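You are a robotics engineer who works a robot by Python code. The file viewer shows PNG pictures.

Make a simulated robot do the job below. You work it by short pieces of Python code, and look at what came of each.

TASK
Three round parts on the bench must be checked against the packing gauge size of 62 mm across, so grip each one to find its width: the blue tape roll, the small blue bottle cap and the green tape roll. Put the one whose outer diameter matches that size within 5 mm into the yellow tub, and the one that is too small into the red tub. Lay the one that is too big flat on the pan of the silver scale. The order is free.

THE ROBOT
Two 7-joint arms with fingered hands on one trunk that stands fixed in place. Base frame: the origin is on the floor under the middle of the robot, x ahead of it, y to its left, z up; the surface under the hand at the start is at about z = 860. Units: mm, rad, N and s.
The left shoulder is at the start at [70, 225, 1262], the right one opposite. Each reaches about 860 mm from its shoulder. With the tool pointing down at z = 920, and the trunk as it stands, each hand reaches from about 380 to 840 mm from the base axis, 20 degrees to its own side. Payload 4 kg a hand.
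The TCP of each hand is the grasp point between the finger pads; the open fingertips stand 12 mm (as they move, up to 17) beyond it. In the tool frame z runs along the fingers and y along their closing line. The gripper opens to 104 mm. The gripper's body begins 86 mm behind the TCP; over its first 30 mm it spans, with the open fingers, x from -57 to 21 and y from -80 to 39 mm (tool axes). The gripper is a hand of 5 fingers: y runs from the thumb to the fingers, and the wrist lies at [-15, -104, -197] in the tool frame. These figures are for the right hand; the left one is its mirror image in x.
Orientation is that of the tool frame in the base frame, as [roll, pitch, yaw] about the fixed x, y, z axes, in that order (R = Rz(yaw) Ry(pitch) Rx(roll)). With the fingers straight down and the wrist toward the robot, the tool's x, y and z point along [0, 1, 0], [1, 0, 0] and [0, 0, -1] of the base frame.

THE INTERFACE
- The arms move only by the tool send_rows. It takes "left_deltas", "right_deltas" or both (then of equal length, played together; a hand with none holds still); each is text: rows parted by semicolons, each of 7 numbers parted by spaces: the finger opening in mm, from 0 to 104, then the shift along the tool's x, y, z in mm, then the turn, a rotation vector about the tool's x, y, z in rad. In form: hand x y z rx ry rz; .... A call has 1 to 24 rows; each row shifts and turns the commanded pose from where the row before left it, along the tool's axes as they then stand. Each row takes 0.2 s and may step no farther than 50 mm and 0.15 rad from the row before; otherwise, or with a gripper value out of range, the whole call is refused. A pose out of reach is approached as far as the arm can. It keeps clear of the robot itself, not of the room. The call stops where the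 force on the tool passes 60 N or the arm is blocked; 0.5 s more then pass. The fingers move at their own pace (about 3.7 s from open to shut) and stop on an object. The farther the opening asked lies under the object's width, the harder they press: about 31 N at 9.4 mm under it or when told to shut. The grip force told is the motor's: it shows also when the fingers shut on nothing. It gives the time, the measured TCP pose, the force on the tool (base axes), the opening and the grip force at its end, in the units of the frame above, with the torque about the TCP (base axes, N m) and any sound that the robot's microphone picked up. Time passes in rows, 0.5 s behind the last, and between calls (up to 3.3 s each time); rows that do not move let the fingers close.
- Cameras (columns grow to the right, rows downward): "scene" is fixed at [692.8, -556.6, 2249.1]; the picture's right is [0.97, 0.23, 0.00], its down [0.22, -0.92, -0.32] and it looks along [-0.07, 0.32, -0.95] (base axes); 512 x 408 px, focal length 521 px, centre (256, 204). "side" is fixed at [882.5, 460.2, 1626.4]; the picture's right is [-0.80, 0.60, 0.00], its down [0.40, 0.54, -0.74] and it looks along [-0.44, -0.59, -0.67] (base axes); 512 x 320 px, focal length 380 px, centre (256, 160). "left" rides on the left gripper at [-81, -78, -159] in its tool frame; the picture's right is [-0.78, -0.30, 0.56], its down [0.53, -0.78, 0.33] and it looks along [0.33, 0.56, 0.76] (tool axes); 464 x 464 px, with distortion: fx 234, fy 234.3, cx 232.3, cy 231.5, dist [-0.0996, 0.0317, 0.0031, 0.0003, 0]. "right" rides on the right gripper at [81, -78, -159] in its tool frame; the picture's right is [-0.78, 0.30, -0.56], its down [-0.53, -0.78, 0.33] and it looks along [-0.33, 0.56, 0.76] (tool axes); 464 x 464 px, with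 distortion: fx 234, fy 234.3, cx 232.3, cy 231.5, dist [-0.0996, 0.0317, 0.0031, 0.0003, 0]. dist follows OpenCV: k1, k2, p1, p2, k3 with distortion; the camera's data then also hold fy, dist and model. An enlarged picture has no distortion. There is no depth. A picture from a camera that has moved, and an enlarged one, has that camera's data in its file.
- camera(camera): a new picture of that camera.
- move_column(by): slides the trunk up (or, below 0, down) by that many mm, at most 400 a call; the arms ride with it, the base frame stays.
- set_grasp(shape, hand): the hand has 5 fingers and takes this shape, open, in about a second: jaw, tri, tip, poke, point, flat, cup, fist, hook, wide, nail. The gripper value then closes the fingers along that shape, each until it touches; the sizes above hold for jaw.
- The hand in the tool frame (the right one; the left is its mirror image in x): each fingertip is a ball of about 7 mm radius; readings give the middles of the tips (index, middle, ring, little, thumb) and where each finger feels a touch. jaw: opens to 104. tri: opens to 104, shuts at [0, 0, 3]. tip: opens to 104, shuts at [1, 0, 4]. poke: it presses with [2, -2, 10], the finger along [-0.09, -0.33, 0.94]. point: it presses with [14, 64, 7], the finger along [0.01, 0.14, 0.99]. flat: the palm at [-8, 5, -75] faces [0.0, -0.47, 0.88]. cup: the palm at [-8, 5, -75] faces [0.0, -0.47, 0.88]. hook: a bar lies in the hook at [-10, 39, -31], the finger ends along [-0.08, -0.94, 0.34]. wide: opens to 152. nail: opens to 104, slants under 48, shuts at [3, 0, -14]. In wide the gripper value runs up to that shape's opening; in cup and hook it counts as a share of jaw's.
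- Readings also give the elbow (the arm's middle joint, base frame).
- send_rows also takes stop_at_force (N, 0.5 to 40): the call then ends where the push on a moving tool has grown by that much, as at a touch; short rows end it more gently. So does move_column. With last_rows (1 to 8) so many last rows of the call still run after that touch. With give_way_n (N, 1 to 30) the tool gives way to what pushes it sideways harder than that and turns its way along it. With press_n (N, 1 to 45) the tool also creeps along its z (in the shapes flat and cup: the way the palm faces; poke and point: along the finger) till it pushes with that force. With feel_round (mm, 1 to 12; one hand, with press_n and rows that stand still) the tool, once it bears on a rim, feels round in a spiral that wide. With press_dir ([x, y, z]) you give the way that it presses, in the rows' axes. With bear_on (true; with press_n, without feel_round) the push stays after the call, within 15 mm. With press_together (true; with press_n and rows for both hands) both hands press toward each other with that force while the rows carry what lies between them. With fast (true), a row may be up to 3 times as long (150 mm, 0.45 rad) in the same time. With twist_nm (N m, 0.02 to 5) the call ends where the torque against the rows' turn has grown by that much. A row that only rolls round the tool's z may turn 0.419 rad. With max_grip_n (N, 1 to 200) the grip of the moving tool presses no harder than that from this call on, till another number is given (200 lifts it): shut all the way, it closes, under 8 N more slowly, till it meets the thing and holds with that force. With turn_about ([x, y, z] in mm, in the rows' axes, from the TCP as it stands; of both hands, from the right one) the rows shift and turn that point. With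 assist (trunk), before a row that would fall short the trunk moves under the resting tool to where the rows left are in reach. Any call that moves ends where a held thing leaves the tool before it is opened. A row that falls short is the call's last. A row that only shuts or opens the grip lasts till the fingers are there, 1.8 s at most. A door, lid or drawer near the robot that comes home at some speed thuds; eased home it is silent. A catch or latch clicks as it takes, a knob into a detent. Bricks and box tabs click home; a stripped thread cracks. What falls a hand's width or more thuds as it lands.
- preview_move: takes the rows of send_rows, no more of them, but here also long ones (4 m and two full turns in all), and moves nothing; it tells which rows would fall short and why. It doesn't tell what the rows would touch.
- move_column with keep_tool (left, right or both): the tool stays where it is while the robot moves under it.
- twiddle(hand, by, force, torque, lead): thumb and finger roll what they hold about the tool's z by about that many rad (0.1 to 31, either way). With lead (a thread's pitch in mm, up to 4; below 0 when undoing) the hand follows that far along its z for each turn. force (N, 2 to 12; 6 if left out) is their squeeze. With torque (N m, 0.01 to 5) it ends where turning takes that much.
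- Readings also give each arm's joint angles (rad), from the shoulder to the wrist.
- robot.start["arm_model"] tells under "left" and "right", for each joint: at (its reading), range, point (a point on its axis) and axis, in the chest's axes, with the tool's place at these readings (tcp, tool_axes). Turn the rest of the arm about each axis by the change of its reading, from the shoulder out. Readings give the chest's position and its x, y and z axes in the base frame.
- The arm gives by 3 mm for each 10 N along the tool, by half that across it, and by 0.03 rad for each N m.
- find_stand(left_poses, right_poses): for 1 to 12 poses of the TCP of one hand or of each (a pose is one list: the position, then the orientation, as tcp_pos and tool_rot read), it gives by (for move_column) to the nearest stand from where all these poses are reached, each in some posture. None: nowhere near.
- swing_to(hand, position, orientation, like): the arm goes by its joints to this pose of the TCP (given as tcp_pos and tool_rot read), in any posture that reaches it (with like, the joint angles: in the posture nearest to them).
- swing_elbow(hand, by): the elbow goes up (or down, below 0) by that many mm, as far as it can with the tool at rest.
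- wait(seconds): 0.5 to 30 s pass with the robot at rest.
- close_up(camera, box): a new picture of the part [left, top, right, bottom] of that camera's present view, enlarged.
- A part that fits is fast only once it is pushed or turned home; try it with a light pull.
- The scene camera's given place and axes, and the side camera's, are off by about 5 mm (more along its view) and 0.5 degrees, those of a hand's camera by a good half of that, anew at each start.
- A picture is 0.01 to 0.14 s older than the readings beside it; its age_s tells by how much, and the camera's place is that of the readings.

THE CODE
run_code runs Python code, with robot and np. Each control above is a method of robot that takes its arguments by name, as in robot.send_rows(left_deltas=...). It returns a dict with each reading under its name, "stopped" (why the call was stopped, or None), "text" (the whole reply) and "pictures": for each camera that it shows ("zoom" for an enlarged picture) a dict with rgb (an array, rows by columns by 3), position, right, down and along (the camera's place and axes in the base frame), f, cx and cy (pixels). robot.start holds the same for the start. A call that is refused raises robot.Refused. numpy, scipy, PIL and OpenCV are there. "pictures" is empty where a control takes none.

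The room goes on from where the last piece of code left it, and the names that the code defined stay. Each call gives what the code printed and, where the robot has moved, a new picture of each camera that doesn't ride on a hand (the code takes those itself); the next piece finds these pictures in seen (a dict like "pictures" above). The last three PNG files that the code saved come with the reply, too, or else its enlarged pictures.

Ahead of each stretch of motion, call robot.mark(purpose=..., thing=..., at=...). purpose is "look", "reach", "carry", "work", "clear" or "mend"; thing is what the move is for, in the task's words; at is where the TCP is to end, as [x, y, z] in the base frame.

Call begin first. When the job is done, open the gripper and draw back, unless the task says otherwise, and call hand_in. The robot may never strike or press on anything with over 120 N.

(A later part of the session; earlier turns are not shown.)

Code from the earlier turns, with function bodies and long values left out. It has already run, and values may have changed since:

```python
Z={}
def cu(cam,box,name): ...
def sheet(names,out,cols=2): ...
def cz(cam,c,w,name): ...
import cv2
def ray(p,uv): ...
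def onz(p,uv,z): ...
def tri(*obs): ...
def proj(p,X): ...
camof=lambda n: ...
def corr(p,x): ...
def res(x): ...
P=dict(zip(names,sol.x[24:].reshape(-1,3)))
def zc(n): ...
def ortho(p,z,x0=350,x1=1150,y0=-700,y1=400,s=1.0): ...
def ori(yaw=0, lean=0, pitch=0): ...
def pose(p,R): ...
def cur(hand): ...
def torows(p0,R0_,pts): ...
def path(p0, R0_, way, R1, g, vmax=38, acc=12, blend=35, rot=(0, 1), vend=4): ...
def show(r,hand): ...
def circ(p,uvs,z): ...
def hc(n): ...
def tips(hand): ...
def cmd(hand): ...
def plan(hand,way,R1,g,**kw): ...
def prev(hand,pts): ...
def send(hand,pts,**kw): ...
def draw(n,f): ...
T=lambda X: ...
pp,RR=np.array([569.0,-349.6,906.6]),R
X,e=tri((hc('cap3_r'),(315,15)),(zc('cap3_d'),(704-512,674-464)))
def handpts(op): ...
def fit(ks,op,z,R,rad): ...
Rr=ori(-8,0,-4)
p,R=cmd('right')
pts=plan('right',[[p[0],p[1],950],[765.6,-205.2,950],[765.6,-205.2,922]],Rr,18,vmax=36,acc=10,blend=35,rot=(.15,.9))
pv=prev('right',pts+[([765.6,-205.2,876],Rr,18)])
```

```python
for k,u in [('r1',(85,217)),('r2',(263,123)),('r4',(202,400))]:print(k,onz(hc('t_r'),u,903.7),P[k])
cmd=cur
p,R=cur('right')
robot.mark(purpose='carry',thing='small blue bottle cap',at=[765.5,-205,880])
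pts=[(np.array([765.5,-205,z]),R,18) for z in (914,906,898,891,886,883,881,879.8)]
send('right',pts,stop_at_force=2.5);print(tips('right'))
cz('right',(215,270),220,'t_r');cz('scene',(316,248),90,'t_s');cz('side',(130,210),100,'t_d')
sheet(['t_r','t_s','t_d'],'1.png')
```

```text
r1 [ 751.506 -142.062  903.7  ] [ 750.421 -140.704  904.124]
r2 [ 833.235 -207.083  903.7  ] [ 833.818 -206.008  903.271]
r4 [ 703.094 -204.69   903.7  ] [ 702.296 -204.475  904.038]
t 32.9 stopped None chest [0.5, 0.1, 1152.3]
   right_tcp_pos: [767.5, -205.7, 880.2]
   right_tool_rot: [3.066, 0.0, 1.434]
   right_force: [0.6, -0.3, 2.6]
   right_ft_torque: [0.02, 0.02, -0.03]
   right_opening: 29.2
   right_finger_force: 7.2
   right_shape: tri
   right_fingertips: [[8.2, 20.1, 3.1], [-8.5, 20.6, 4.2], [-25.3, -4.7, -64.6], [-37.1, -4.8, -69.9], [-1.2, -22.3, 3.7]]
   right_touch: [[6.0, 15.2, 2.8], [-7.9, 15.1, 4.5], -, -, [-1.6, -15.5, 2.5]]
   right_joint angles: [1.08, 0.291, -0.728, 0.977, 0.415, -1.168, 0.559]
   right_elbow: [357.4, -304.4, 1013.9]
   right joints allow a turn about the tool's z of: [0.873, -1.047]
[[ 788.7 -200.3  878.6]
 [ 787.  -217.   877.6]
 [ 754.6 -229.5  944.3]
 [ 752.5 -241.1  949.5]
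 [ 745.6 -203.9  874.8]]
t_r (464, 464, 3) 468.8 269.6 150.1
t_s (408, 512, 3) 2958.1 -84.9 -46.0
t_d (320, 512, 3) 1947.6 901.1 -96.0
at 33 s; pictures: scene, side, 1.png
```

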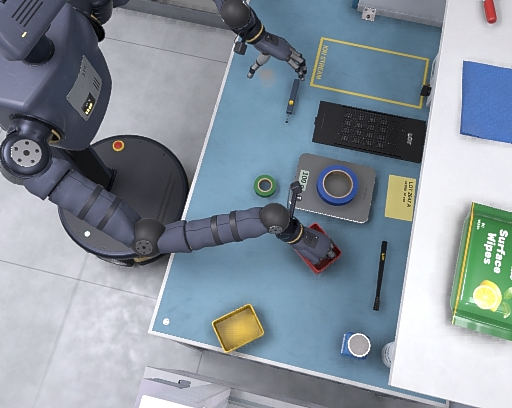

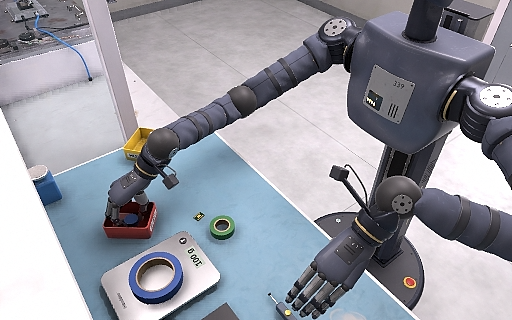

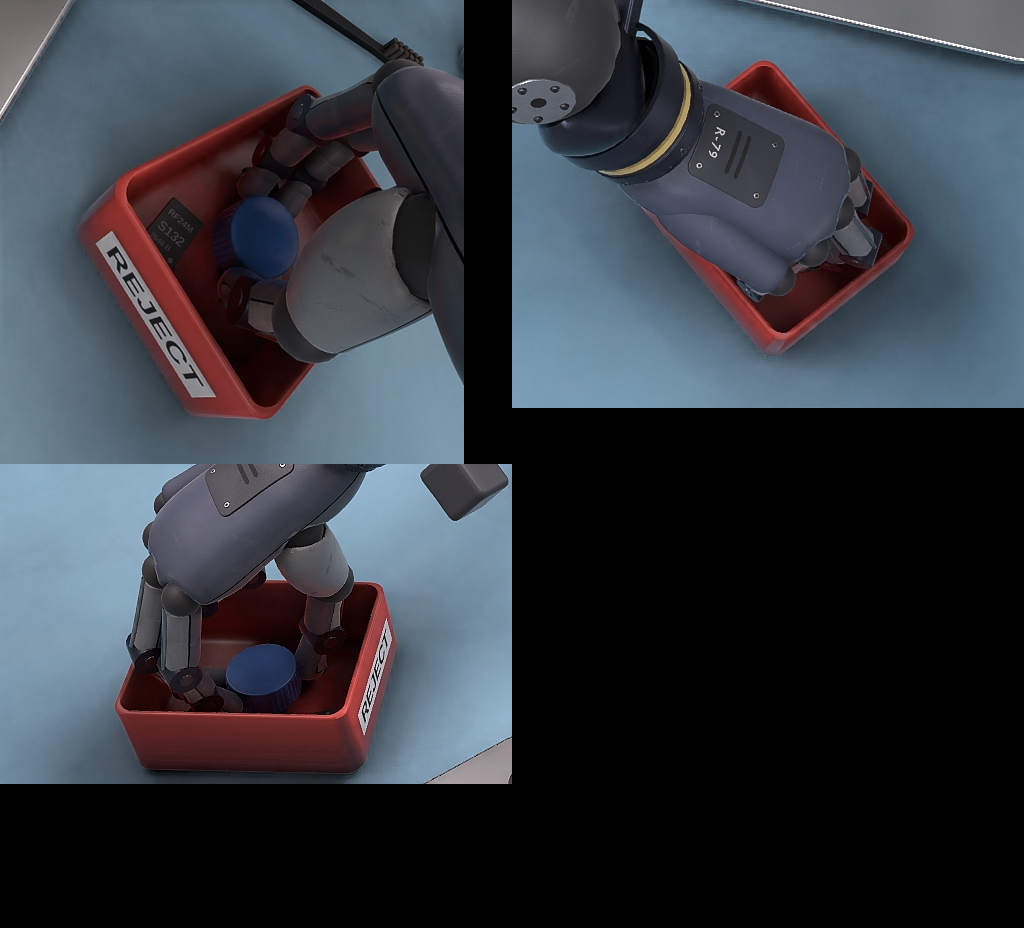

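```python
YC=np.mean([P[k] for k in('y1','y2','y3','y4')],0)
yl=(P['y1']+P['y2']-P['y3']-P['y4'])[:2];yl/=np.linalg.norm(yl);ys=np.array([-yl[1],yl[0]]);print(YC,np.degrees(np.arctan2(yl[1],yl[0])))
# inner rim edges from the scene zoom
for u in [(210,114),(370,150),(300,294),(140,262),(205,106),(379,146),(131,266)]:
    q=onz(zc('y_s'),u,903)[:2]-YC[:2];print(u,(q@yl).round(1),(q@ys).round(1))
a=np.linspace(0,2*np.pi,36,endpoint=False)
roll=np.r_[np.c_[31.2*np.cos(a),31.2*np.sin(a),0*a+16],np.c_[31.2*np.cos(a),31.2*np.sin(a),0*a-3]]
HP=np.r_[handpts(66),roll]
for pitch in (-35,-25,-15,-8,0,10,20,30):
    best=[]
    for yaw in range(0,45,3):
        R=ori(yaw,0,pitch);H=HP@R.T;zmin=863-(roll@R.T)[:,2].min()
        for z in np.arange(zmin,915,1):
            h=H[H[:,2]+z<904][:,:2];L=h@yl;Sx=h@ys
            if 53-np.ptp(L)/2>=2.5 and 40.5-np.ptp(Sx)/2>=2.5:
                best.append((round(z+(R@[0,0,6.5])[2]-872.5,1),round(z-zmin,1),yaw,round(z,1),round(53-np.ptp(L)/2,1),round(40.5-np.ptp(Sx)/2,1)));break
    print(pitch,[tuple(float(v) for v in b) for b in sorted(best)[:3]])
```

```text
[ 616.192 -455.926  902.466] 39.28380975327888
(210, 114) -1.7 38.9
(370, 150) 49.4 -1.3
(300, 294) 0.8 -39.1
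(140, 262) -50.4 -0.9
(205, 106) -2.2 42.6
(379, 146) 53.3 -1.5
(131, 266) -54.2 -0.7
-35 [(24.2, 8.0, 12.0, 902.0, 2.5, 3.8), (25.2, 9.0, 15.0, 903.0, 2.7, 5.4), (26.2, 10.0, 9.0, 904.0, 4.4, 2.5)]
-25 [(19.3, 7.0, 9.0, 897.7, 6.0, 3.5), (19.3, 7.0, 12.0, 897.7, 5.3, 4.9), (19.3, 7.0, 15.0, 897.7, 4.5, 6.3)]
-15 [(21.8, 14.0, 6.0, 900.5, 2.6, 3.2), (24.8, 17.0, 9.0, 903.5, 3.5, 4.5), (24.8, 17.0, 12.0, 903.5, 2.6, 5.8)]
-8 [(20.2, 16.0, 6.0, 899.2, 4.0, 2.6), (20.2, 16.0, 9.0, 899.2, 3.1, 4.5), (22.2, 18.0, 3.0, 901.2, 7.1, 3.4)]
0 [(17.0, 17.0, 9.0, 896.0, 3.1, 3.5), (18.0, 18.0, 12.0, 897.0, 2.6, 4.6), (19.0, 19.0, 15.0, 898.0, 3.0, 5.8)]
10 [(20.3, 15.0, 12.0, 899.2, 2.8, 3.3), (23.3, 18.0, 15.0, 902.2, 3.1, 4.6), (24.3, 19.0, 18.0, 903.2, 2.6, 5.9)]
20 [(20.1, 10.0, 12.0, 898.7, 3.6, 2.5), (21.1, 11.0, 15.0, 899.7, 4.0, 4.0), (21.1, 11.0, 18.0, 899.7, 2.7, 5.4)]
30 [(28.3, 14.0, 36.0, 906.5, 2.7, 9.4), (28.3, 14.0, 39.0, 906.5, 3.3, 9.3), (30.3, 16.0, 18.0, 908.5, 4.9, 2.8)]
at 33 s; pictures: none, as the robot has not moved
```

```python
p,R=cur('right')
robot.mark(purpose='clear',thing='small blue bottle cap',at=[766.5,-205.5,925])
pts=[(p+[-.5,0,.5],R,38)]+[(np.array([766.5,-205.5,z]),R,38) for z in (884,893,907,925)]
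r=send('right',pts)
assert not r['stopped'] and r['right_finger_force']<1
Rn=ori(12)
robot.mark(purpose='reach',thing='green tape roll',at=[594,-59,876])
pts=plan('right',[[766.5,-205.5,948],[594,-59,948],[594,-59,908]],Rn,84,vmax=38,acc=11,blend=35,rot=(.1,.85))
pv=prev('right',pts);print(len(pts),pv['text'])
if 'every row is in reach' in pv['text']:
    send('right',pts);print(tips('right'))
    Z['p_r']=robot.camera(camera='right')['pictures']['right']
    uv=proj(Z['p_r'],[594,-59,878.6])
    cz('right',uv,170,'g_r');cz('scene',(316,248),80,'r2_s');cz('side',(218,215),90,'g_d');cz('side',(130,220),80,'r2_d')
    sheet(['g_r','r2_s','g_d','r2_d'],'1.png')
```

```text
t 35.0 stopped None chest [0.9, 0.7, 1152.9]
   right_tcp_pos: [765.3, -204.7, 925.7]
   right_tool_rot: [3.066, 0.0, 1.434]
   right_force: [0.9, 0.5, -0.1]
   right_ft_torque: [-0.02, 0.0, 0.01]
   right_opening: 38.5
   right_finger_force: 0.0
   right_shape: tri
   right_fingertips: [[9.5, 26.4, 4.0], [-9.1, 25.9, 3.2], [-25.2, -7.4, -54.8], [-37.1, -7.3, -61.8], [0.4, -26.4, 3.7]]
   right_joint angles: [1.143, 0.307, -0.737, 1.021, 0.456, -1.253, 0.559]
   right_elbow: [362.1, -314.6, 1035.3]
   right joints allow a turn about the tool's z of: [1.047, -1.047]
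13 every row is in reach
right fingertips at the last pose, as now bent (base frame): [[619.0, -45.0, 903.0], [622.0, -63.0, 903.0], [593.0, -85.0, 962.0], [595.0, -97.0, 969.0], [569.0, -65.0, 904.0]]
t 38.0 stopped None chest [0.7, -0.5, 1151.3]
   right_tcp_pos: [594.5, -59.2, 906.5]
   right_tool_rot: [-3.139, -0.001, 1.773]
   right_force: [-1.0, -0.1, -0.3]
   right_ft_torque: [-0.01, -0.01, -0.01]
   right_opening: 84.5
   right_finger_force: 0.1
   right_shape: tri
   right_fingertips: [[9.2, 49.1, 3.8], [-8.8, 48.6, 3.9], [-25.2, -7.4, -54.8], [-37.6, -9.5, -61.3], [-0.3, -50.1, 2.5]]
   right_joint angles: [0.913, 0.335, -0.827, 1.721, 0.517, -1.573, 0.674]
   right_elbow: [330.5, -322.9, 972.9]
   right joints allow a turn about the tool's z of: [0.873, -2.443]
[[640.7 -40.3 902.6]
 [643.9 -58.1 902.5]
 [592.5 -85.4 961.3]
 [592.9 -98.  967.8]
 [545.5 -69.6 904.1]]
g_r (464, 464, 3) 613.5 287.6 97.9
r2_s (408, 512, 3) 3329.0 -127.7 -77.4
g_d (320, 512, 3) 2164.0 472.2 -152.9
r2_d (320, 512, 3) 2434.5 1062.4 -224.0
at 38 s; pictures: scene, side, 1.png
```

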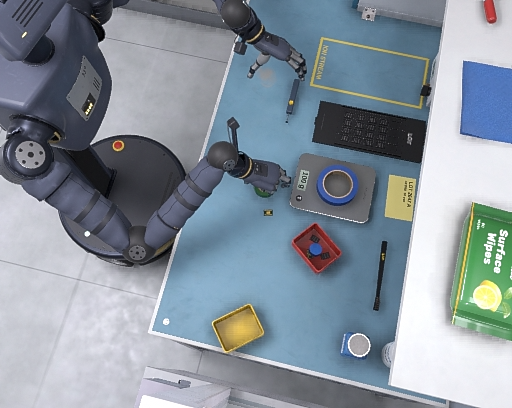

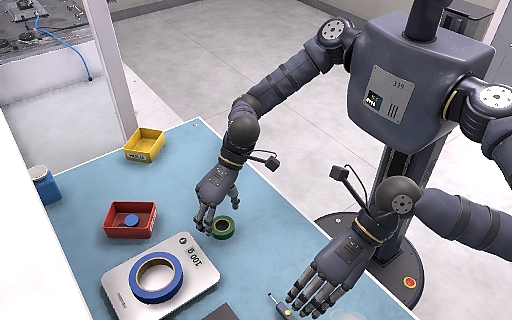

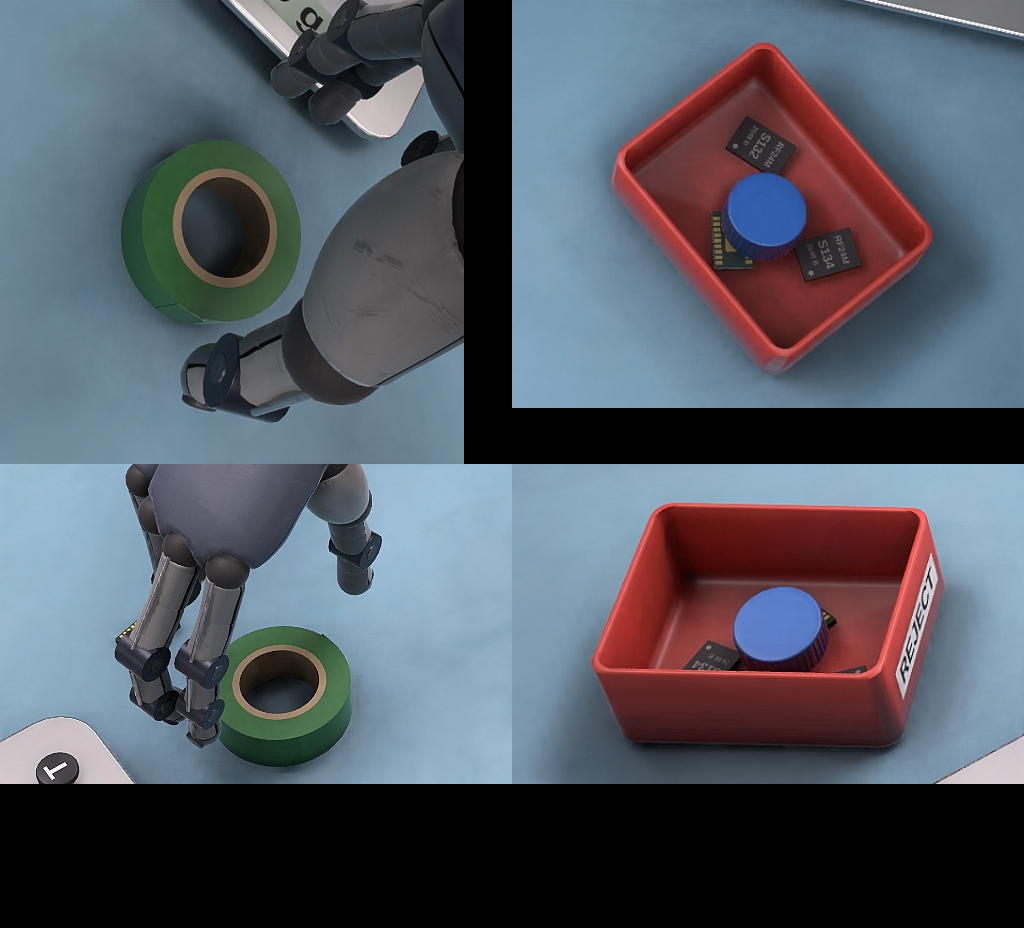

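```python
cg,dg=circ(hc('g_r'),[(173,225),(222,168),(277,230),(226,287)],878.8);print(cg,dg)
assert np.linalg.norm(cg-[593.6,-58.6])<3
tg=np.array([(cg[0]+593.6)/2,(cg[1]-58.6)/2,875.5])
robot.mark(purpose='reach',thing='green tape roll',at=[float(v) for v in tg])
r=send('right',plan('right',[tg],Rn,78,vmax=16,acc=8,vend=2));print(tips('right'))
# confirm that the roll stayed, by its cardboard core in the hand camera
def core(n,z):
    im=Z[n]['rgb'].astype(int);m=((im[...,1]>im[...,0]+18)&(im[...,1]>im[...,2]+18)).astype(np.uint8)
    m=cv2.morphologyEx(m,cv2.MORPH_CLOSE,np.ones((3,3)))
    cs,h=cv2.findContours(m,cv2.RETR_CCOMP,cv2.CHAIN_APPROX_NONE)
    c=max([c for c,k in zip(cs,h[0]) if k[3]>=0],key=cv2.contourArea)
    return circ(hc(n),c[::8,0]+.5,z)
Z['p_r']=robot.camera(camera='right')['pictures']['right'];uv=proj(Z['p_r'],[594,-59,878.6])
cz('right',uv,170,'g_r');c2,d2=core('g_r',878.8);print(c2,d2)
p,R=cur('right')
if np.linalg.norm(c2-p[:2])<3.5 and not r['stopped']:
    robot.mark(purpose='work',thing='green tape roll: grip it to find its width',at=[float(v) for v in p])
    send('right',[(p,R,48),(p,R,48)],max_grip_n=12);print(tips('right'))
cz('right',uv,170,'g_r');cz('side',(215,215),80,'g_d');cz('scene',(270,182),60,'g_s')
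sheet(['g_r','g_d','g_s'],'1.png')
```

```text
[593.393 -58.819] 40.79492806189717
t 39.2 stopped None chest [0.7, -0.6, 1151.3]
   right_tcp_pos: [594.6, -59.3, 874.9]
   right_tool_rot: [-3.137, 0.008, 1.782]
   right_force: [-0.5, 0.6, -0.5]
   right_ft_torque: [0.01, -0.03, -0.01]
   right_opening: 79.6
   right_finger_force: 0.0
   right_shape: tri
   right_fingertips: [[9.2, 46.0, 3.4], [-9.5, 45.1, 3.5], [-25.2, -7.4, -54.8], [-36.2, -8.9, -61.9], [-0.1, -47.6, 3.0]]
   right_joint angles: [0.862, 0.342, -0.852, 1.703, 0.478, -1.506, 0.667]
   right_elbow: [317.1, -320.6, 955.2]
   right joints allow a turn about the tool's z of: [2.443, -2.443]
[[637.6 -40.7 871.2]
 [640.7 -59.2 871.3]
 [592.8 -85.  929.9]
 [593.7 -96.  937.1]
 [548.1 -69.4 872.1]]
g_r (464, 464, 3) 616.2 236.4 119.1
[314.726  20.638] 630.8044494486329
g_r (464, 464, 3) 616.2 236.4 119.1
g_d (320, 512, 3) 2434.5 518.4 -192.0
g_s (408, 512, 3) 4442.2 136.5 391.7
at 39 s; pictures: scene, side, 1.png
```

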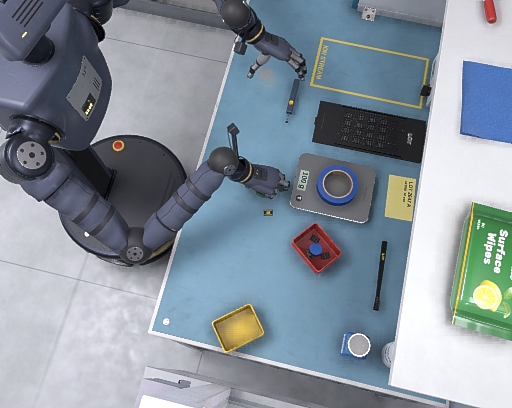

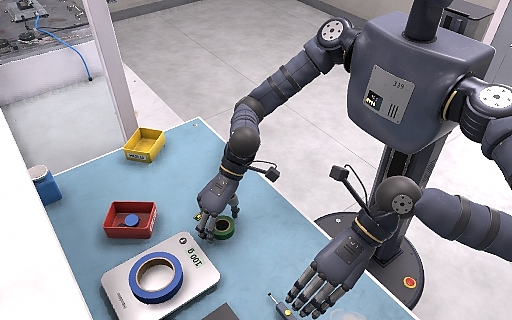

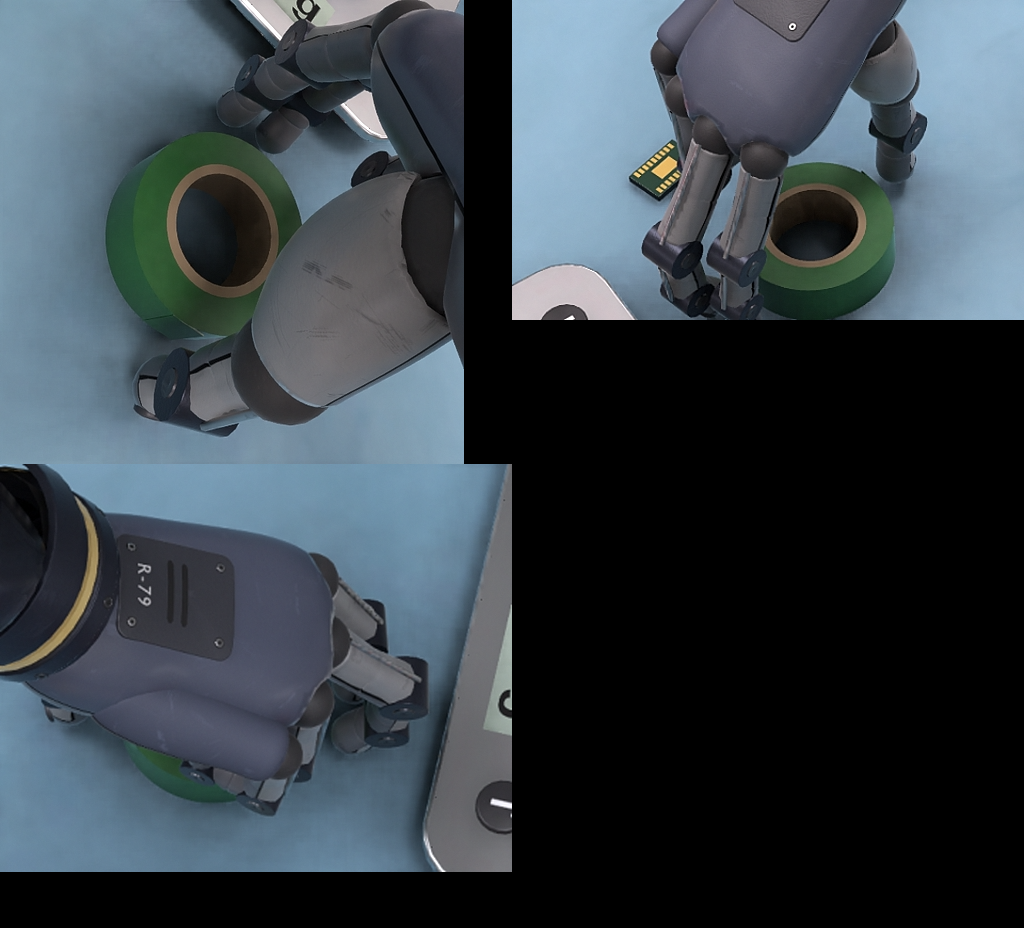

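```python
c2,d2=circ(hc('g_r'),[(167,225),(217,164),(278,236),(225,297)],878.8);print(c2,d2)
p,R=cur('right')
assert np.linalg.norm(c2-p[:2])<3.5
robot.mark(purpose='work',thing='green tape roll: grip it to find its width',at=[float(v) for v in p])
send('right',[(p,R,48),(p,R,48)],max_grip_n=12);print(tips('right'))
cz('right',uv,170,'g_r');cz('side',(215,218),80,'g_d');cz('scene',(270,182),60,'g_s')
sheet(['g_r','g_d','g_s'],'1.png')
```

```text
[593.349 -59.354] 40.50000746046803
t 40.7 stopped None chest [0.7, -0.6, 1151.3]
   right_tcp_pos: [594.5, -59.1, 874.8]
   right_tool_rot: [-3.137, 0.008, 1.784]
   right_force: [-0.2, -0.3, 0.0]
   right_mean force: [-0.04, -0.02, 0.12]
   right_ft_torque: [0.04, -0.02, -0.01]
   right_opening: 53.3
   right_finger_force: 12.4
   right_shape: tri
   right_fingertips: [[7.7, 33.2, 4.5], [-9.2, 33.0, 3.8], [-25.0, -7.2, -62.4], [-36.5, -7.5, -66.8], [0.1, -36.5, 2.0]]
   right_touch: [[6.8, 29.4, 4.7], [-8.6, 28.0, 4.1], -, -, [-1.1, -32.1, 3.4]]
   right_joint angles: [0.86, 0.342, -0.852, 1.703, 0.478, -1.506, 0.667]
   right_elbow: [317.1, -320.6, 955.2]
   right joints allow a turn about the tool's z of: [2.443, -2.443]
[[625.3 -44.6 870.1]
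 [628.7 -61.1 870.9]
 [592.9 -84.5 937.4]
 [595.1 -95.8 941.9]
 [558.8 -66.7 873. ]]
g_r (464, 464, 3) 616.2 236.4 119.1
g_d (320, 512, 3) 2434.5 518.4 -211.2
g_s (408, 512, 3) 4442.2 136.5 391.7
at 41 s; pictures: scene, side, 1.png
```

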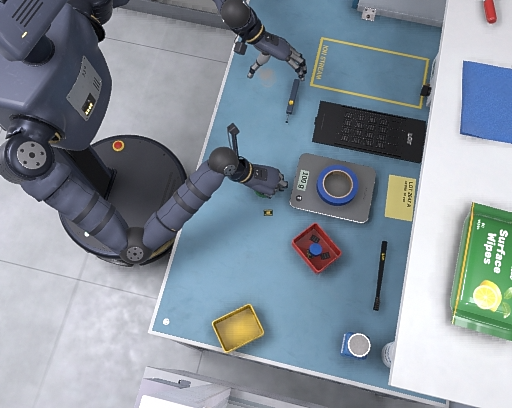

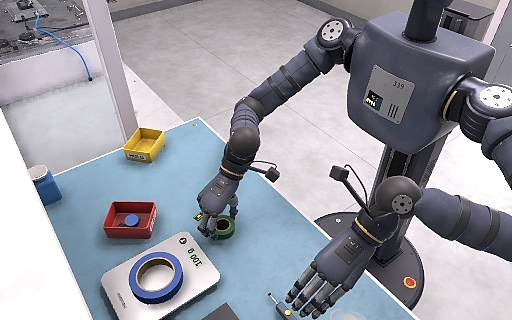

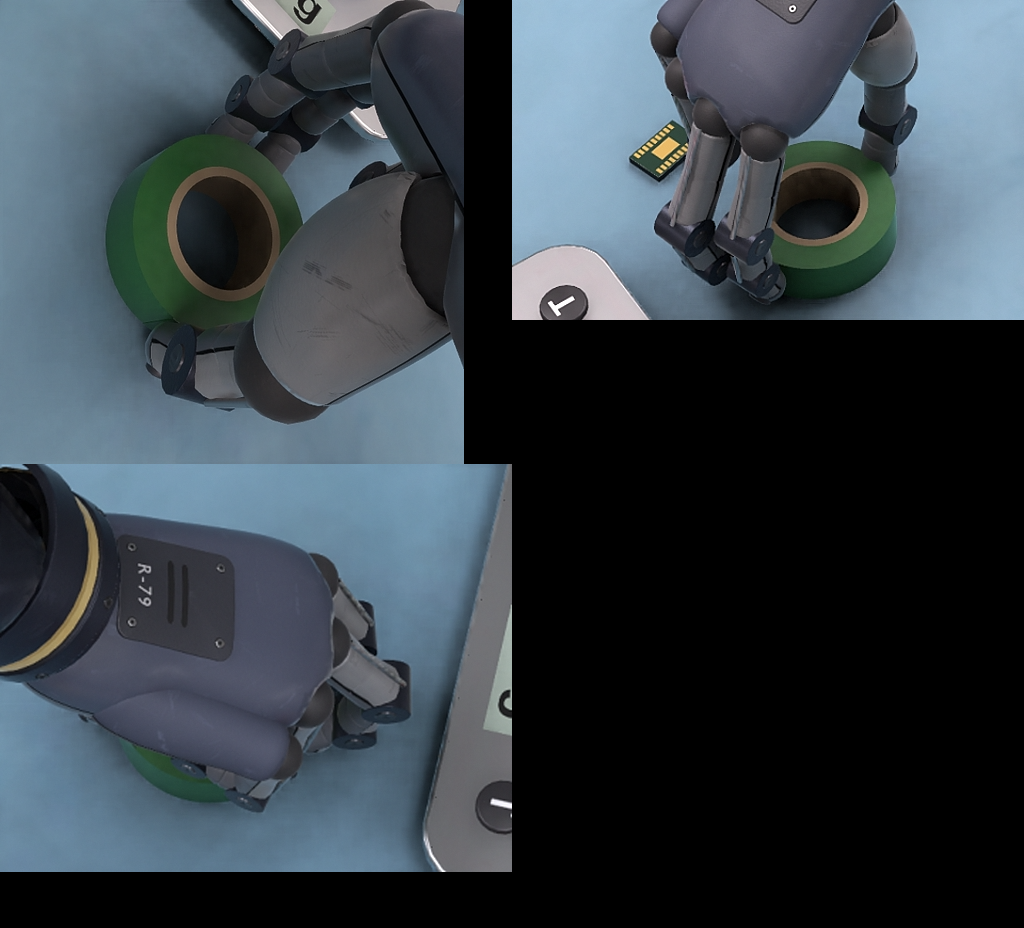

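```python
Q=np.array([[6.8,29.4],[-8.6,28.0],[-1.1,-32.1]]);s=np.linalg.solve(np.c_[2*Q,np.ones(3)],(Q**2).sum(1));print('touch circle',2*np.sqrt(s[2]+s[:2]@s[:2]))
roll=np.r_[np.c_[31.2*np.cos(a),31.2*np.sin(a)-1.5,0*a+15],np.c_[31.2*np.cos(a),31.2*np.sin(a)-1.5,0*a-4]]
HP=np.r_[handpts(63),roll]
for pitch in (-30,-25,-20,-15,-8,-4,0,5,10,15,20):
    best=[]
    for yaw in range(0,45,3):
        R=ori(yaw,0,pitch);H=HP@R.T;zmin=863-(roll@R.T)[:,2].min()
        for z in np.arange(zmin,915,1):
            h=H[H[:,2]+z<903.5][:,:2];L=h@yl;Sx=h@ys
            if 50.5-np.ptp(L)/2>=1.5 and 39-np.ptp(Sx)/2>=1.5:
                c=YC[:2]-yl*(L.max()+L.min())/2-ys*(Sx.max()+Sx.min())/2
                best.append((round(z+(R@[0,0,5.5])[2]-872.5,1),round(z-zmin,1),yaw,round(z,1),round(50.5-np.ptp(L)/2,1),round(39-np.ptp(Sx)/2,1),round(c[0],1),round(c[1],1)));break
    print(pitch,[tuple(float(v) for v in b) for b in sorted(best)[:2]])
```

```text
touch circle 62.04011123241988
-30 [(18.1, 3.0, 9.0, 895.3, 2.8, 1.6, 629.8, -450.1), (18.1, 3.0, 12.0, 895.3, 2.0, 3.2, 629.6, -448.5)]
-25 [(19.9, 7.0, 9.0, 897.4, 2.7, 2.7, 626.2, -452.0), (19.9, 7.0, 12.0, 897.4, 1.8, 4.1, 625.8, -450.8)]
-20 [(21.6, 11.0, 6.0, 899.3, 2.3, 1.6, 625.8, -454.1), (23.6, 13.0, 9.0, 901.3, 5.0, 2.9, 628.1, -450.7)]
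-15 [(23.1, 15.0, 6.0, 901.0, 2.1, 2.5, 624.0, -455.1), (26.1, 18.0, 3.0, 904.0, 5.4, 2.2, 623.9, -455.5)]
-8 [(21.5, 17.0, 6.0, 899.4, 2.8, 1.9, 617.9, -454.9), (21.5, 17.0, 9.0, 899.4, 1.9, 3.7, 617.8, -454.6)]
-4 [(19.3, 17.0, 3.0, 897.2, 5.3, 1.7, 613.6, -454.4), (19.3, 17.0, 6.0, 897.2, 4.3, 3.5, 613.7, -454.1)]
0 [(18.0, 18.0, 9.0, 896.0, 1.8, 2.0, 610.6, -454.0), (20.0, 20.0, 12.0, 898.0, 2.4, 3.1, 612.1, -454.1)]
5 [(21.6, 19.0, 12.0, 899.5, 2.2, 2.4, 610.2, -455.4), (21.6, 19.0, 15.0, 899.5, 1.6, 3.6, 611.1, -456.0)]
10 [(21.0, 16.0, 12.0, 898.9, 1.6, 1.9, 608.7, -456.6), (24.0, 19.0, 15.0, 901.9, 1.9, 3.1, 609.5, -457.3)]
15 [(17.4, 10.0, 12.0, 895.2, 1.5, 1.6, 608.3, -457.2), (20.4, 13.0, 15.0, 898.2, 1.5, 2.9, 609.1, -458.0)]
20 [(21.6, 12.0, 15.0, 899.3, 2.7, 2.6, 606.5, -460.1), (22.6, 13.0, 18.0, 900.3, 1.8, 4.1, 607.3, -461.2)]
at 41 s; pictures: none, as the robot has not moved
```

```python
Ry=ori(6,0,-4)
p,R=cur('right')
robot.mark(purpose='carry',thing='green tape roll',at=[613.5,-454,895])
pts=plan('right',[[p[0],p[1],955],[613.5,-454,955],[613.5,-454,926]],Ry,46,vmax=36,acc=9,blend=35,rot=(.15,.9))
pv=prev('right',pts+[([613.5,-454,880],Ry,46)]);print(len(pts),pv['text'])
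if 'every row is in reach' in pv['text']:
    send('right',pts);print(tips('right'))
    cz('right',(215,275),220,'t_r');cz('scene',(238,328),80,'t_s');cz('side',(145,136),80,'t_d')
    sheet(['t_r','t_s','t_d'],'1.png')
```

```text
20 every row is in reach
right fingertips at the last pose, as now bent (base frame): [[645.0, -443.0, 877.0], [647.0, -459.0, 877.0], [604.0, -480.0, 940.0], [604.0, -492.0, 945.0], [576.0, -458.0, 873.0]]
t 45.0 stopped None chest [0.6, 0.8, 1152.1]
   right_tcp_pos: [613.3, -455.6, 926.1]
   right_tool_rot: [3.065, -0.006, 1.672]
   right_force: [-0.4, 0.2, -0.4]
   right_ft_torque: [0.0, -0.03, -0.01]
   right_opening: 53.1
   right_finger_force: 12.0
   right_shape: tri
   right_fingertips: [[7.7, 33.2, 4.5], [-9.2, 33.0, 3.8], [-24.9, -5.1, -66.4], [-36.6, -5.9, -70.1], [0.1, -36.5, 2.0]]
   right_touch: [[7.6, 29.3, 4.3], [-9.2, 28.2, 4.3], -, -, [-1.5, -32.2, 3.9]]
   right_joint angles: [0.672, 0.995, -0.332, 1.482, 1.063, -1.189, 0.007]
   right_elbow: [201.0, -499.6, 1019.6]
   right joints allow a turn about the tool's z of: [2.793, -1.396]
[[ 645.8 -444.5  924.2]
 [ 647.3 -461.4  924.8]
 [ 605.7 -481.8  991.8]
 [ 605.9 -493.6  995.3]
 [ 577.2 -459.1  921.3]]
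t_r (464, 464, 3) 467.9 269.7 139.4
t_s (408, 512, 3) 3329.0 371.1 -589.0
t_d (320, 512, 3) 2434.5 966.4 313.6
at 45 s; pictures: scene, side, 1.png
```

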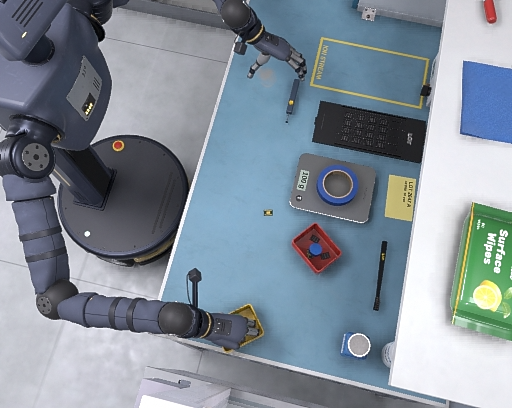

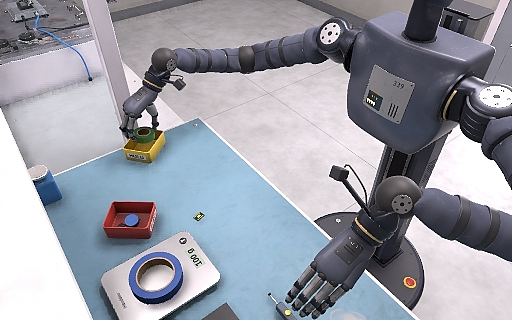

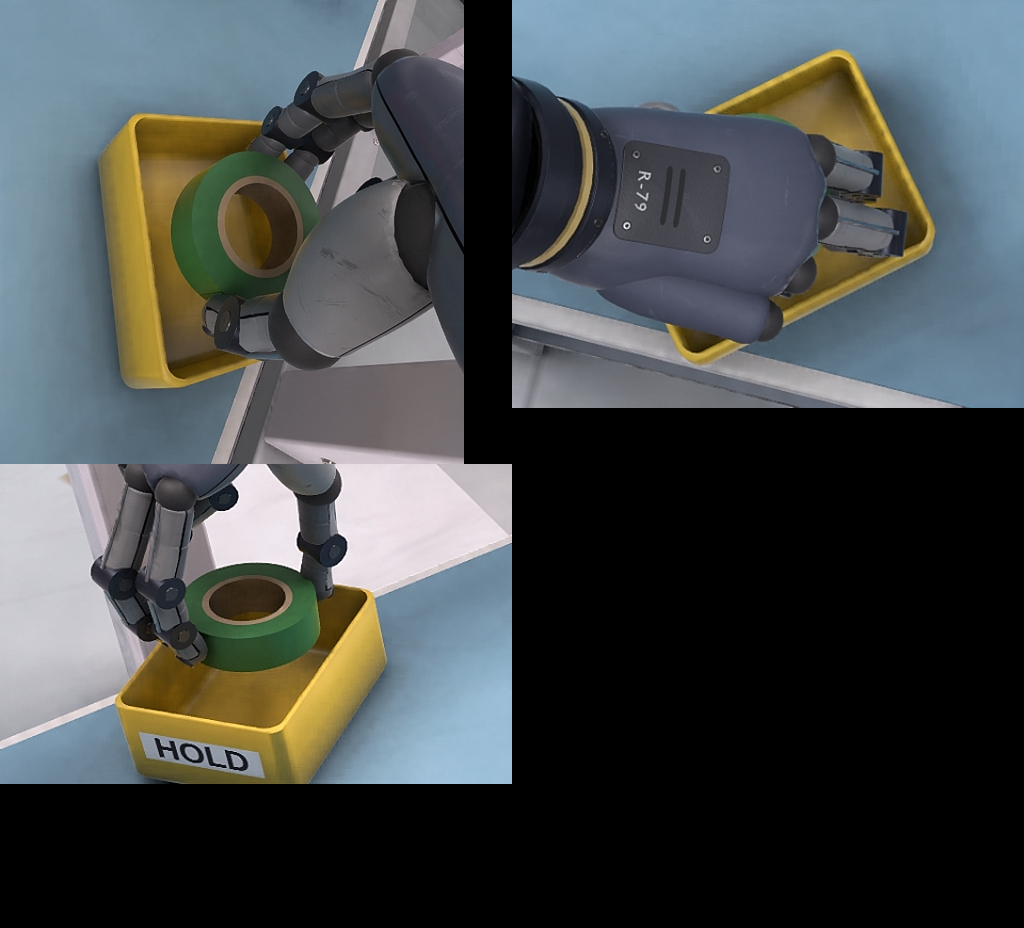

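```python
dd=[]
for k,u in [('y1',(135,118)),('y4',(174,383))]:
    q=onz(hc('t_r'),u,903);dd.append(q[:2]-P[k][:2]);print(k,q,P[k])
dd=np.clip(np.mean(dd,0),-2,2)*.6
p,R=cur('right')
for z in (897,895,893,891):
    H=HP@R.T;h=H[H[:,2]+z<903.5][:,:2];L=h@yl;Sx=h@ys
    print(z,50.5-np.ptp(L)/2,39-np.ptp(Sx)/2,YC[:2]-yl*(L.max()+L.min())/2-ys*(Sx.max()+Sx.min())/2)
xy=np.array([613.0,-454.2])+dd
robot.mark(purpose='carry',thing='green tape roll',at=[float(xy[0]),float(xy[1]),895])
pts=[(np.r_[xy,z],R,46) for z in (920,913,906,901,897,895)]
send('right',pts,stop_at_force=2.5);print(tips('right'))
cz('right',(215,275),220,'t_r');cz('scene',(238,328),80,'t_s');cz('side',(145,136),80,'t_d')
sheet(['t_r','t_s','t_d'],'1.png')
```

```text
y1 [ 633.845 -392.783  903.   ] [ 631.078 -391.375  903.556]
y4 [ 552.609 -461.012  903.   ] [ 550.484 -458.393  902.769]
897 2.5096388901994544 2.047236566771275 [ 616.138 -453.76 ]
895 0.13142601180657465 -1.811795032791757 [ 616.35  -453.511]
893 -0.8253982594852118 -2.4512499257999636 [ 615.205 -453.622]
891 -2.378954062392978 -3.4776388897403194 [ 615.628 -453.563]
t 46.7 stopped None chest [0.5, 0.8, 1152.1]
   right_tcp_pos: [613.7, -453.7, 894.6]
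   right_tool_rot: [3.065, -0.004, 1.672]
   right_force: [-0.2, 0.0, 0.5]
   right_ft_torque: [0.0, -0.01, 0.01]
   right_opening: 53.1
   right_finger_force: 12.0
   right_shape: tri
   right_fingertips: [[7.7, 33.2, 4.5], [-9.2, 33.0, 3.8], [-24.9, -5.1, -66.4], [-36.6, -5.9, -70.1], [0.1, -36.5, 2.0]]
   right_touch: [[6.7, 29.4, 4.4], [-8.5, 27.8, 3.5], -, -, [-1.6, -32.3, 2.2]]
   right_joint angles: [0.618, 0.976, -0.337, 1.463, 1.044, -1.124, -0.002]
   right_elbow: [196.5, -495.4, 1006.2]
   right joints allow a turn about the tool's z of: [2.618, -1.396]
[[ 646.2 -442.7  892.7]
 [ 647.7 -459.5  893.3]
 [ 606.1 -479.8  960.3]
 [ 606.2 -491.5  963.9]
 [ 577.6 -457.2  889.8]]
t_r (464, 464, 3) 467.9 269.7 139.4
t_s (408, 512, 3) 3329.0 371.1 -589.0
t_d (320, 512, 3) 2434.5 966.4 313.6
at 47 s; pictures: scene, side, 1.png
```

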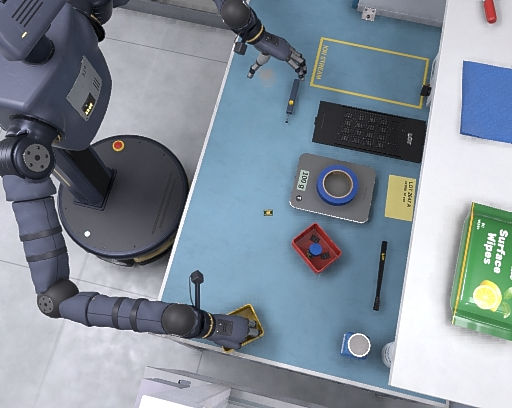

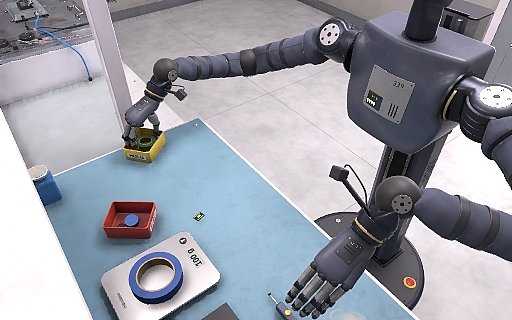

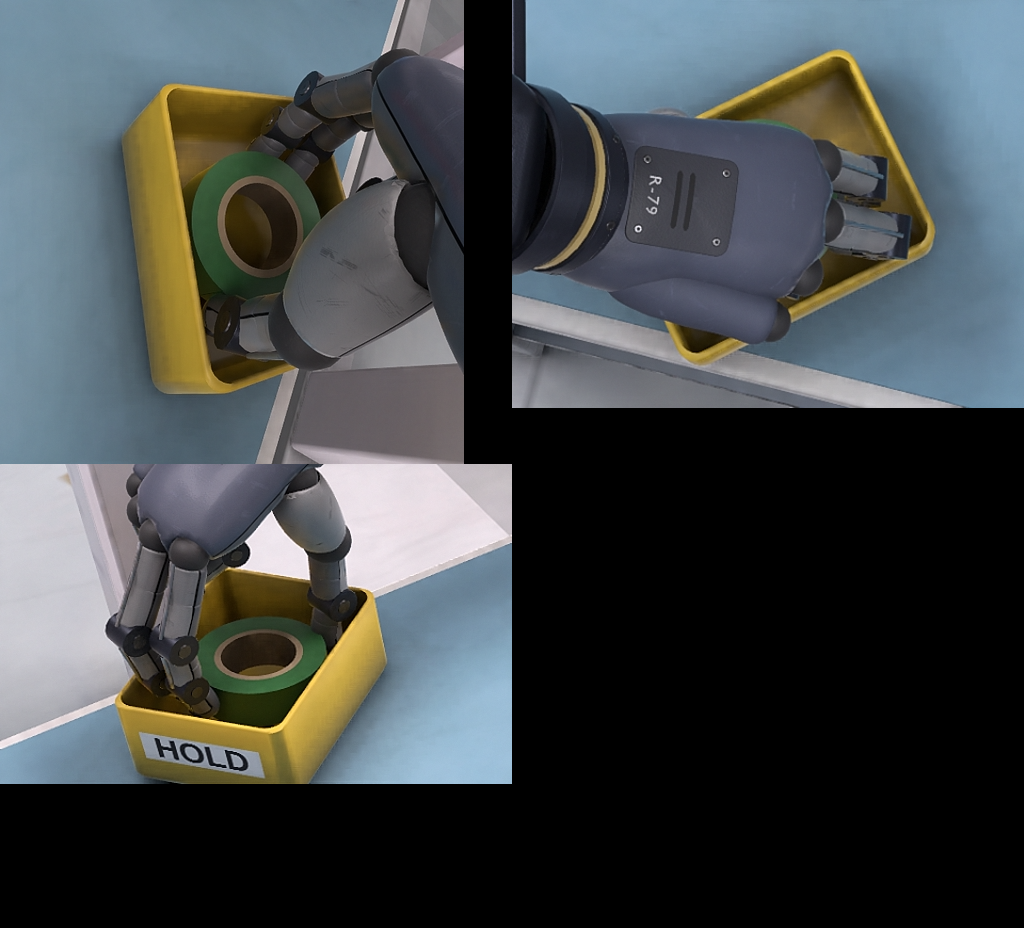

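```python
p,R=cur('right')
robot.mark(purpose='clear',thing='green tape roll',at=[615.5,-454.5,895])
q=p+[1.8,-0.8,0.3]
send('right',[(q,R,46),(q,R,64)]);print(tips('right'))
cz('right',(215,275),220,'t_r');cz('scene',(238,328),80,'t_s');cz('side',(145,136),80,'t_d')
sheet(['t_r','t_s','t_d'],'1.png')
```

```text
t 47.8 stopped None chest [0.3, 0.9, 1152.1]
   right_tcp_pos: [617.2, -454.4, 895.1]
   right_tool_rot: [3.066, -0.005, 1.675]
   right_force: [0.1, -0.1, 0.1]
   right_ft_torque: [-0.01, 0.01, -0.02]
   right_opening: 63.9
   right_finger_force: 0.1
   right_shape: tri
   right_fingertips: [[8.9, 38.6, 3.6], [-8.9, 36.9, 4.2], [-24.9, -5.1, -66.4], [-36.6, -5.9, -70.1], [0.4, -41.1, 3.1]]
   right_touch: [-, [-16.4, 53.4, -6.4], -, -, -]
   right_joint angles: [0.627, 0.97, -0.339, 1.452, 1.042, -1.124, -0.009]
   right_elbow: [198.3, -493.1, 1006.5]
   right joints allow a turn about the tool's z of: [2.618, -1.396]
[[ 654.8 -441.5  894.5]
 [ 655.  -459.4  893.7]
 [ 609.8 -480.5  960.8]
 [ 609.9 -492.3  964.4]
 [ 576.6 -458.2  888.9]]
t_r (464, 464, 3) 467.9 269.7 139.4
t_s (408, 512, 3) 3329.0 371.1 -589.0
t_d (320, 512, 3) 2434.5 966.4 313.6
at 48 s; pictures: scene, side, 1.png
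```

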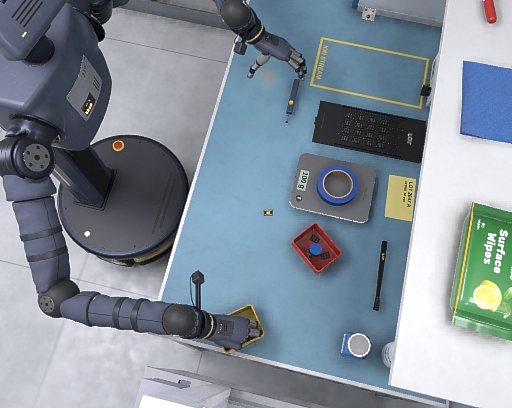

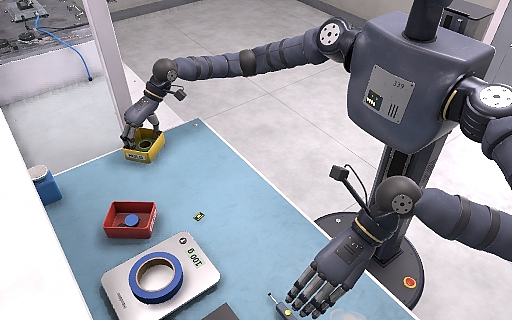

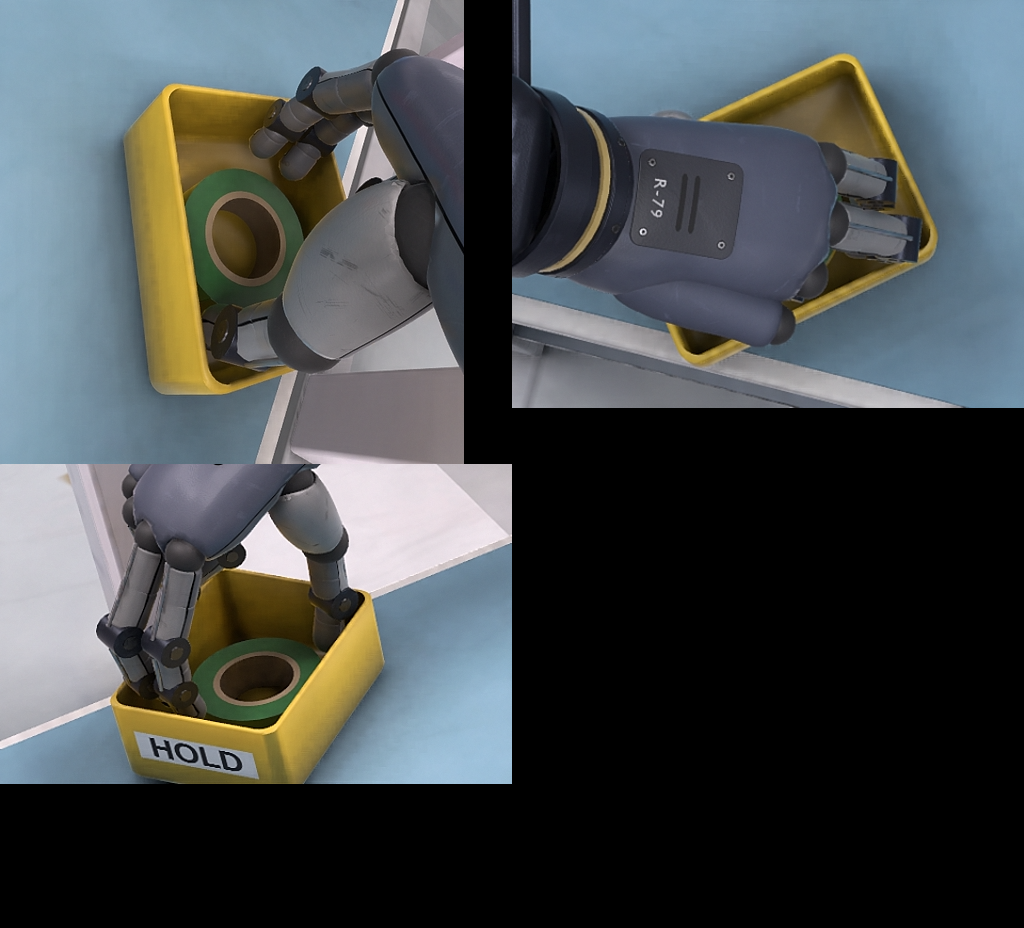

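```python
p,R=cur('right')
robot.mark(purpose='clear',thing='green tape roll',at=[520,-370,1000])
q=p+[-1.2,0.5,4]
pts=[(q,R,64)]+path(q,R,[[q[0],q[1],965],[520,-370,1000]],R,lambda u:64 if u<.25 else 104,vmax=36,acc=10,blend=30)
pv=prev('right',pts);print(len(pts),pv['text'])
if 'every row is in reach' in pv['text']:
    send('right',pts)
    cz('scene',(238,328),80,'f1_s');cz('side',(145,146),80,'f1_d')
    cz('scene',(316,248),80,'f2_s');cz('side',(130,220),80,'f2_d')
    cz('scene',(333,188),110,'f3_s');cz('side',(160,273),150,'f3_d')
    for i in '123':sheet(['f%s_s'%i,'f%s_d'%i],i+'.png')
```

```text
12 every row is in reach
right fingertips at the last pose, as now bent (base frame): [[555.0, -358.0, 998.0], [556.0, -376.0, 998.0], [511.0, -397.0, 1064.0], [511.0, -409.0, 1069.0], [478.0, -375.0, 993.0]]
t 50.6 stopped None chest [0.3, 0.9, 1152.1]
   right_tcp_pos: [519.6, -368.9, 997.5]
   right_tool_rot: [3.063, -0.002, 1.674]
   right_force: [0.3, -0.2, 0.6]
   right_ft_torque: [-0.01, 0.01, 0.01]
   right_opening: 101.0
   right_finger_force: 0.0
   right_shape: tri
   right_fingertips: [[8.6, 57.2, 3.5], [-8.8, 58.4, 4.5], [-24.8, -7.2, -54.2], [-36.9, -9.3, -62.2], [-0.2, -60.5, 1.4]]
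   right_joint angles: [0.539, 1.173, -0.206, 2.018, 1.103, -1.375, 0.412]
   right_elbow: [154.0, -528.4, 1051.1]
   right joints allow a turn about the tool's z of: [2.618, -3.316]
f1_s (408, 512, 3) 3329.0 371.1 -589.0
f1_d (320, 512, 3) 2434.5 966.4 249.6
f2_s (408, 512, 3) 3329.0 -127.7 -77.4
f2_d (320, 512, 3) 2434.5 1062.4 -224.0
f3_s (408, 512, 3) 2423.0 -102.4 278.5
f3_d (320, 512, 3) 1297.7 583.5 -225.5
at 51 s; pictures: scene, side, 1.png, 2.png, 3.png
```

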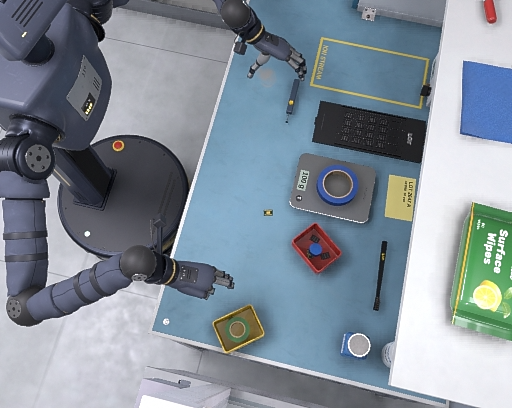

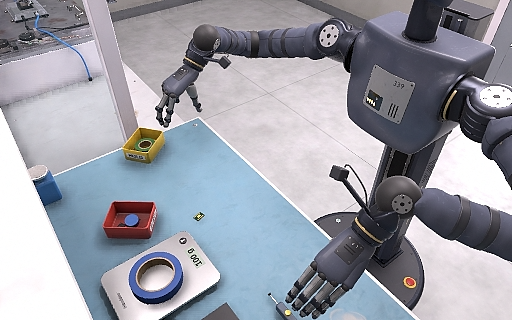

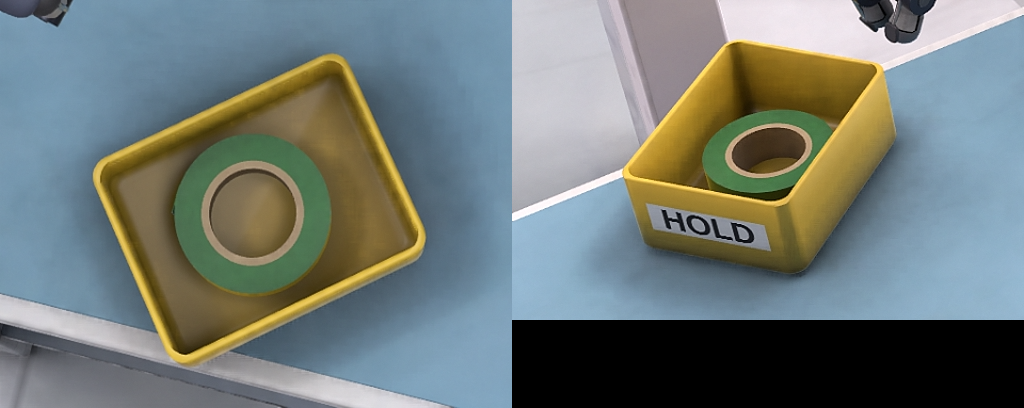

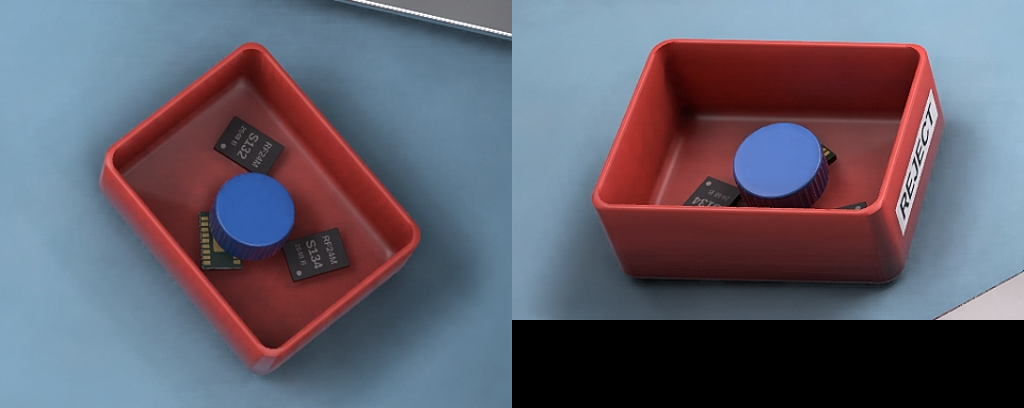

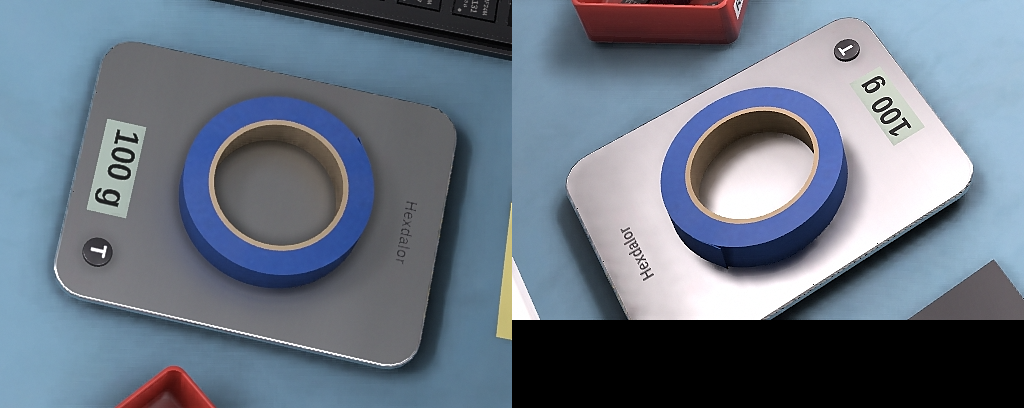

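Request:
hand_in()

```text
Handed in.
```

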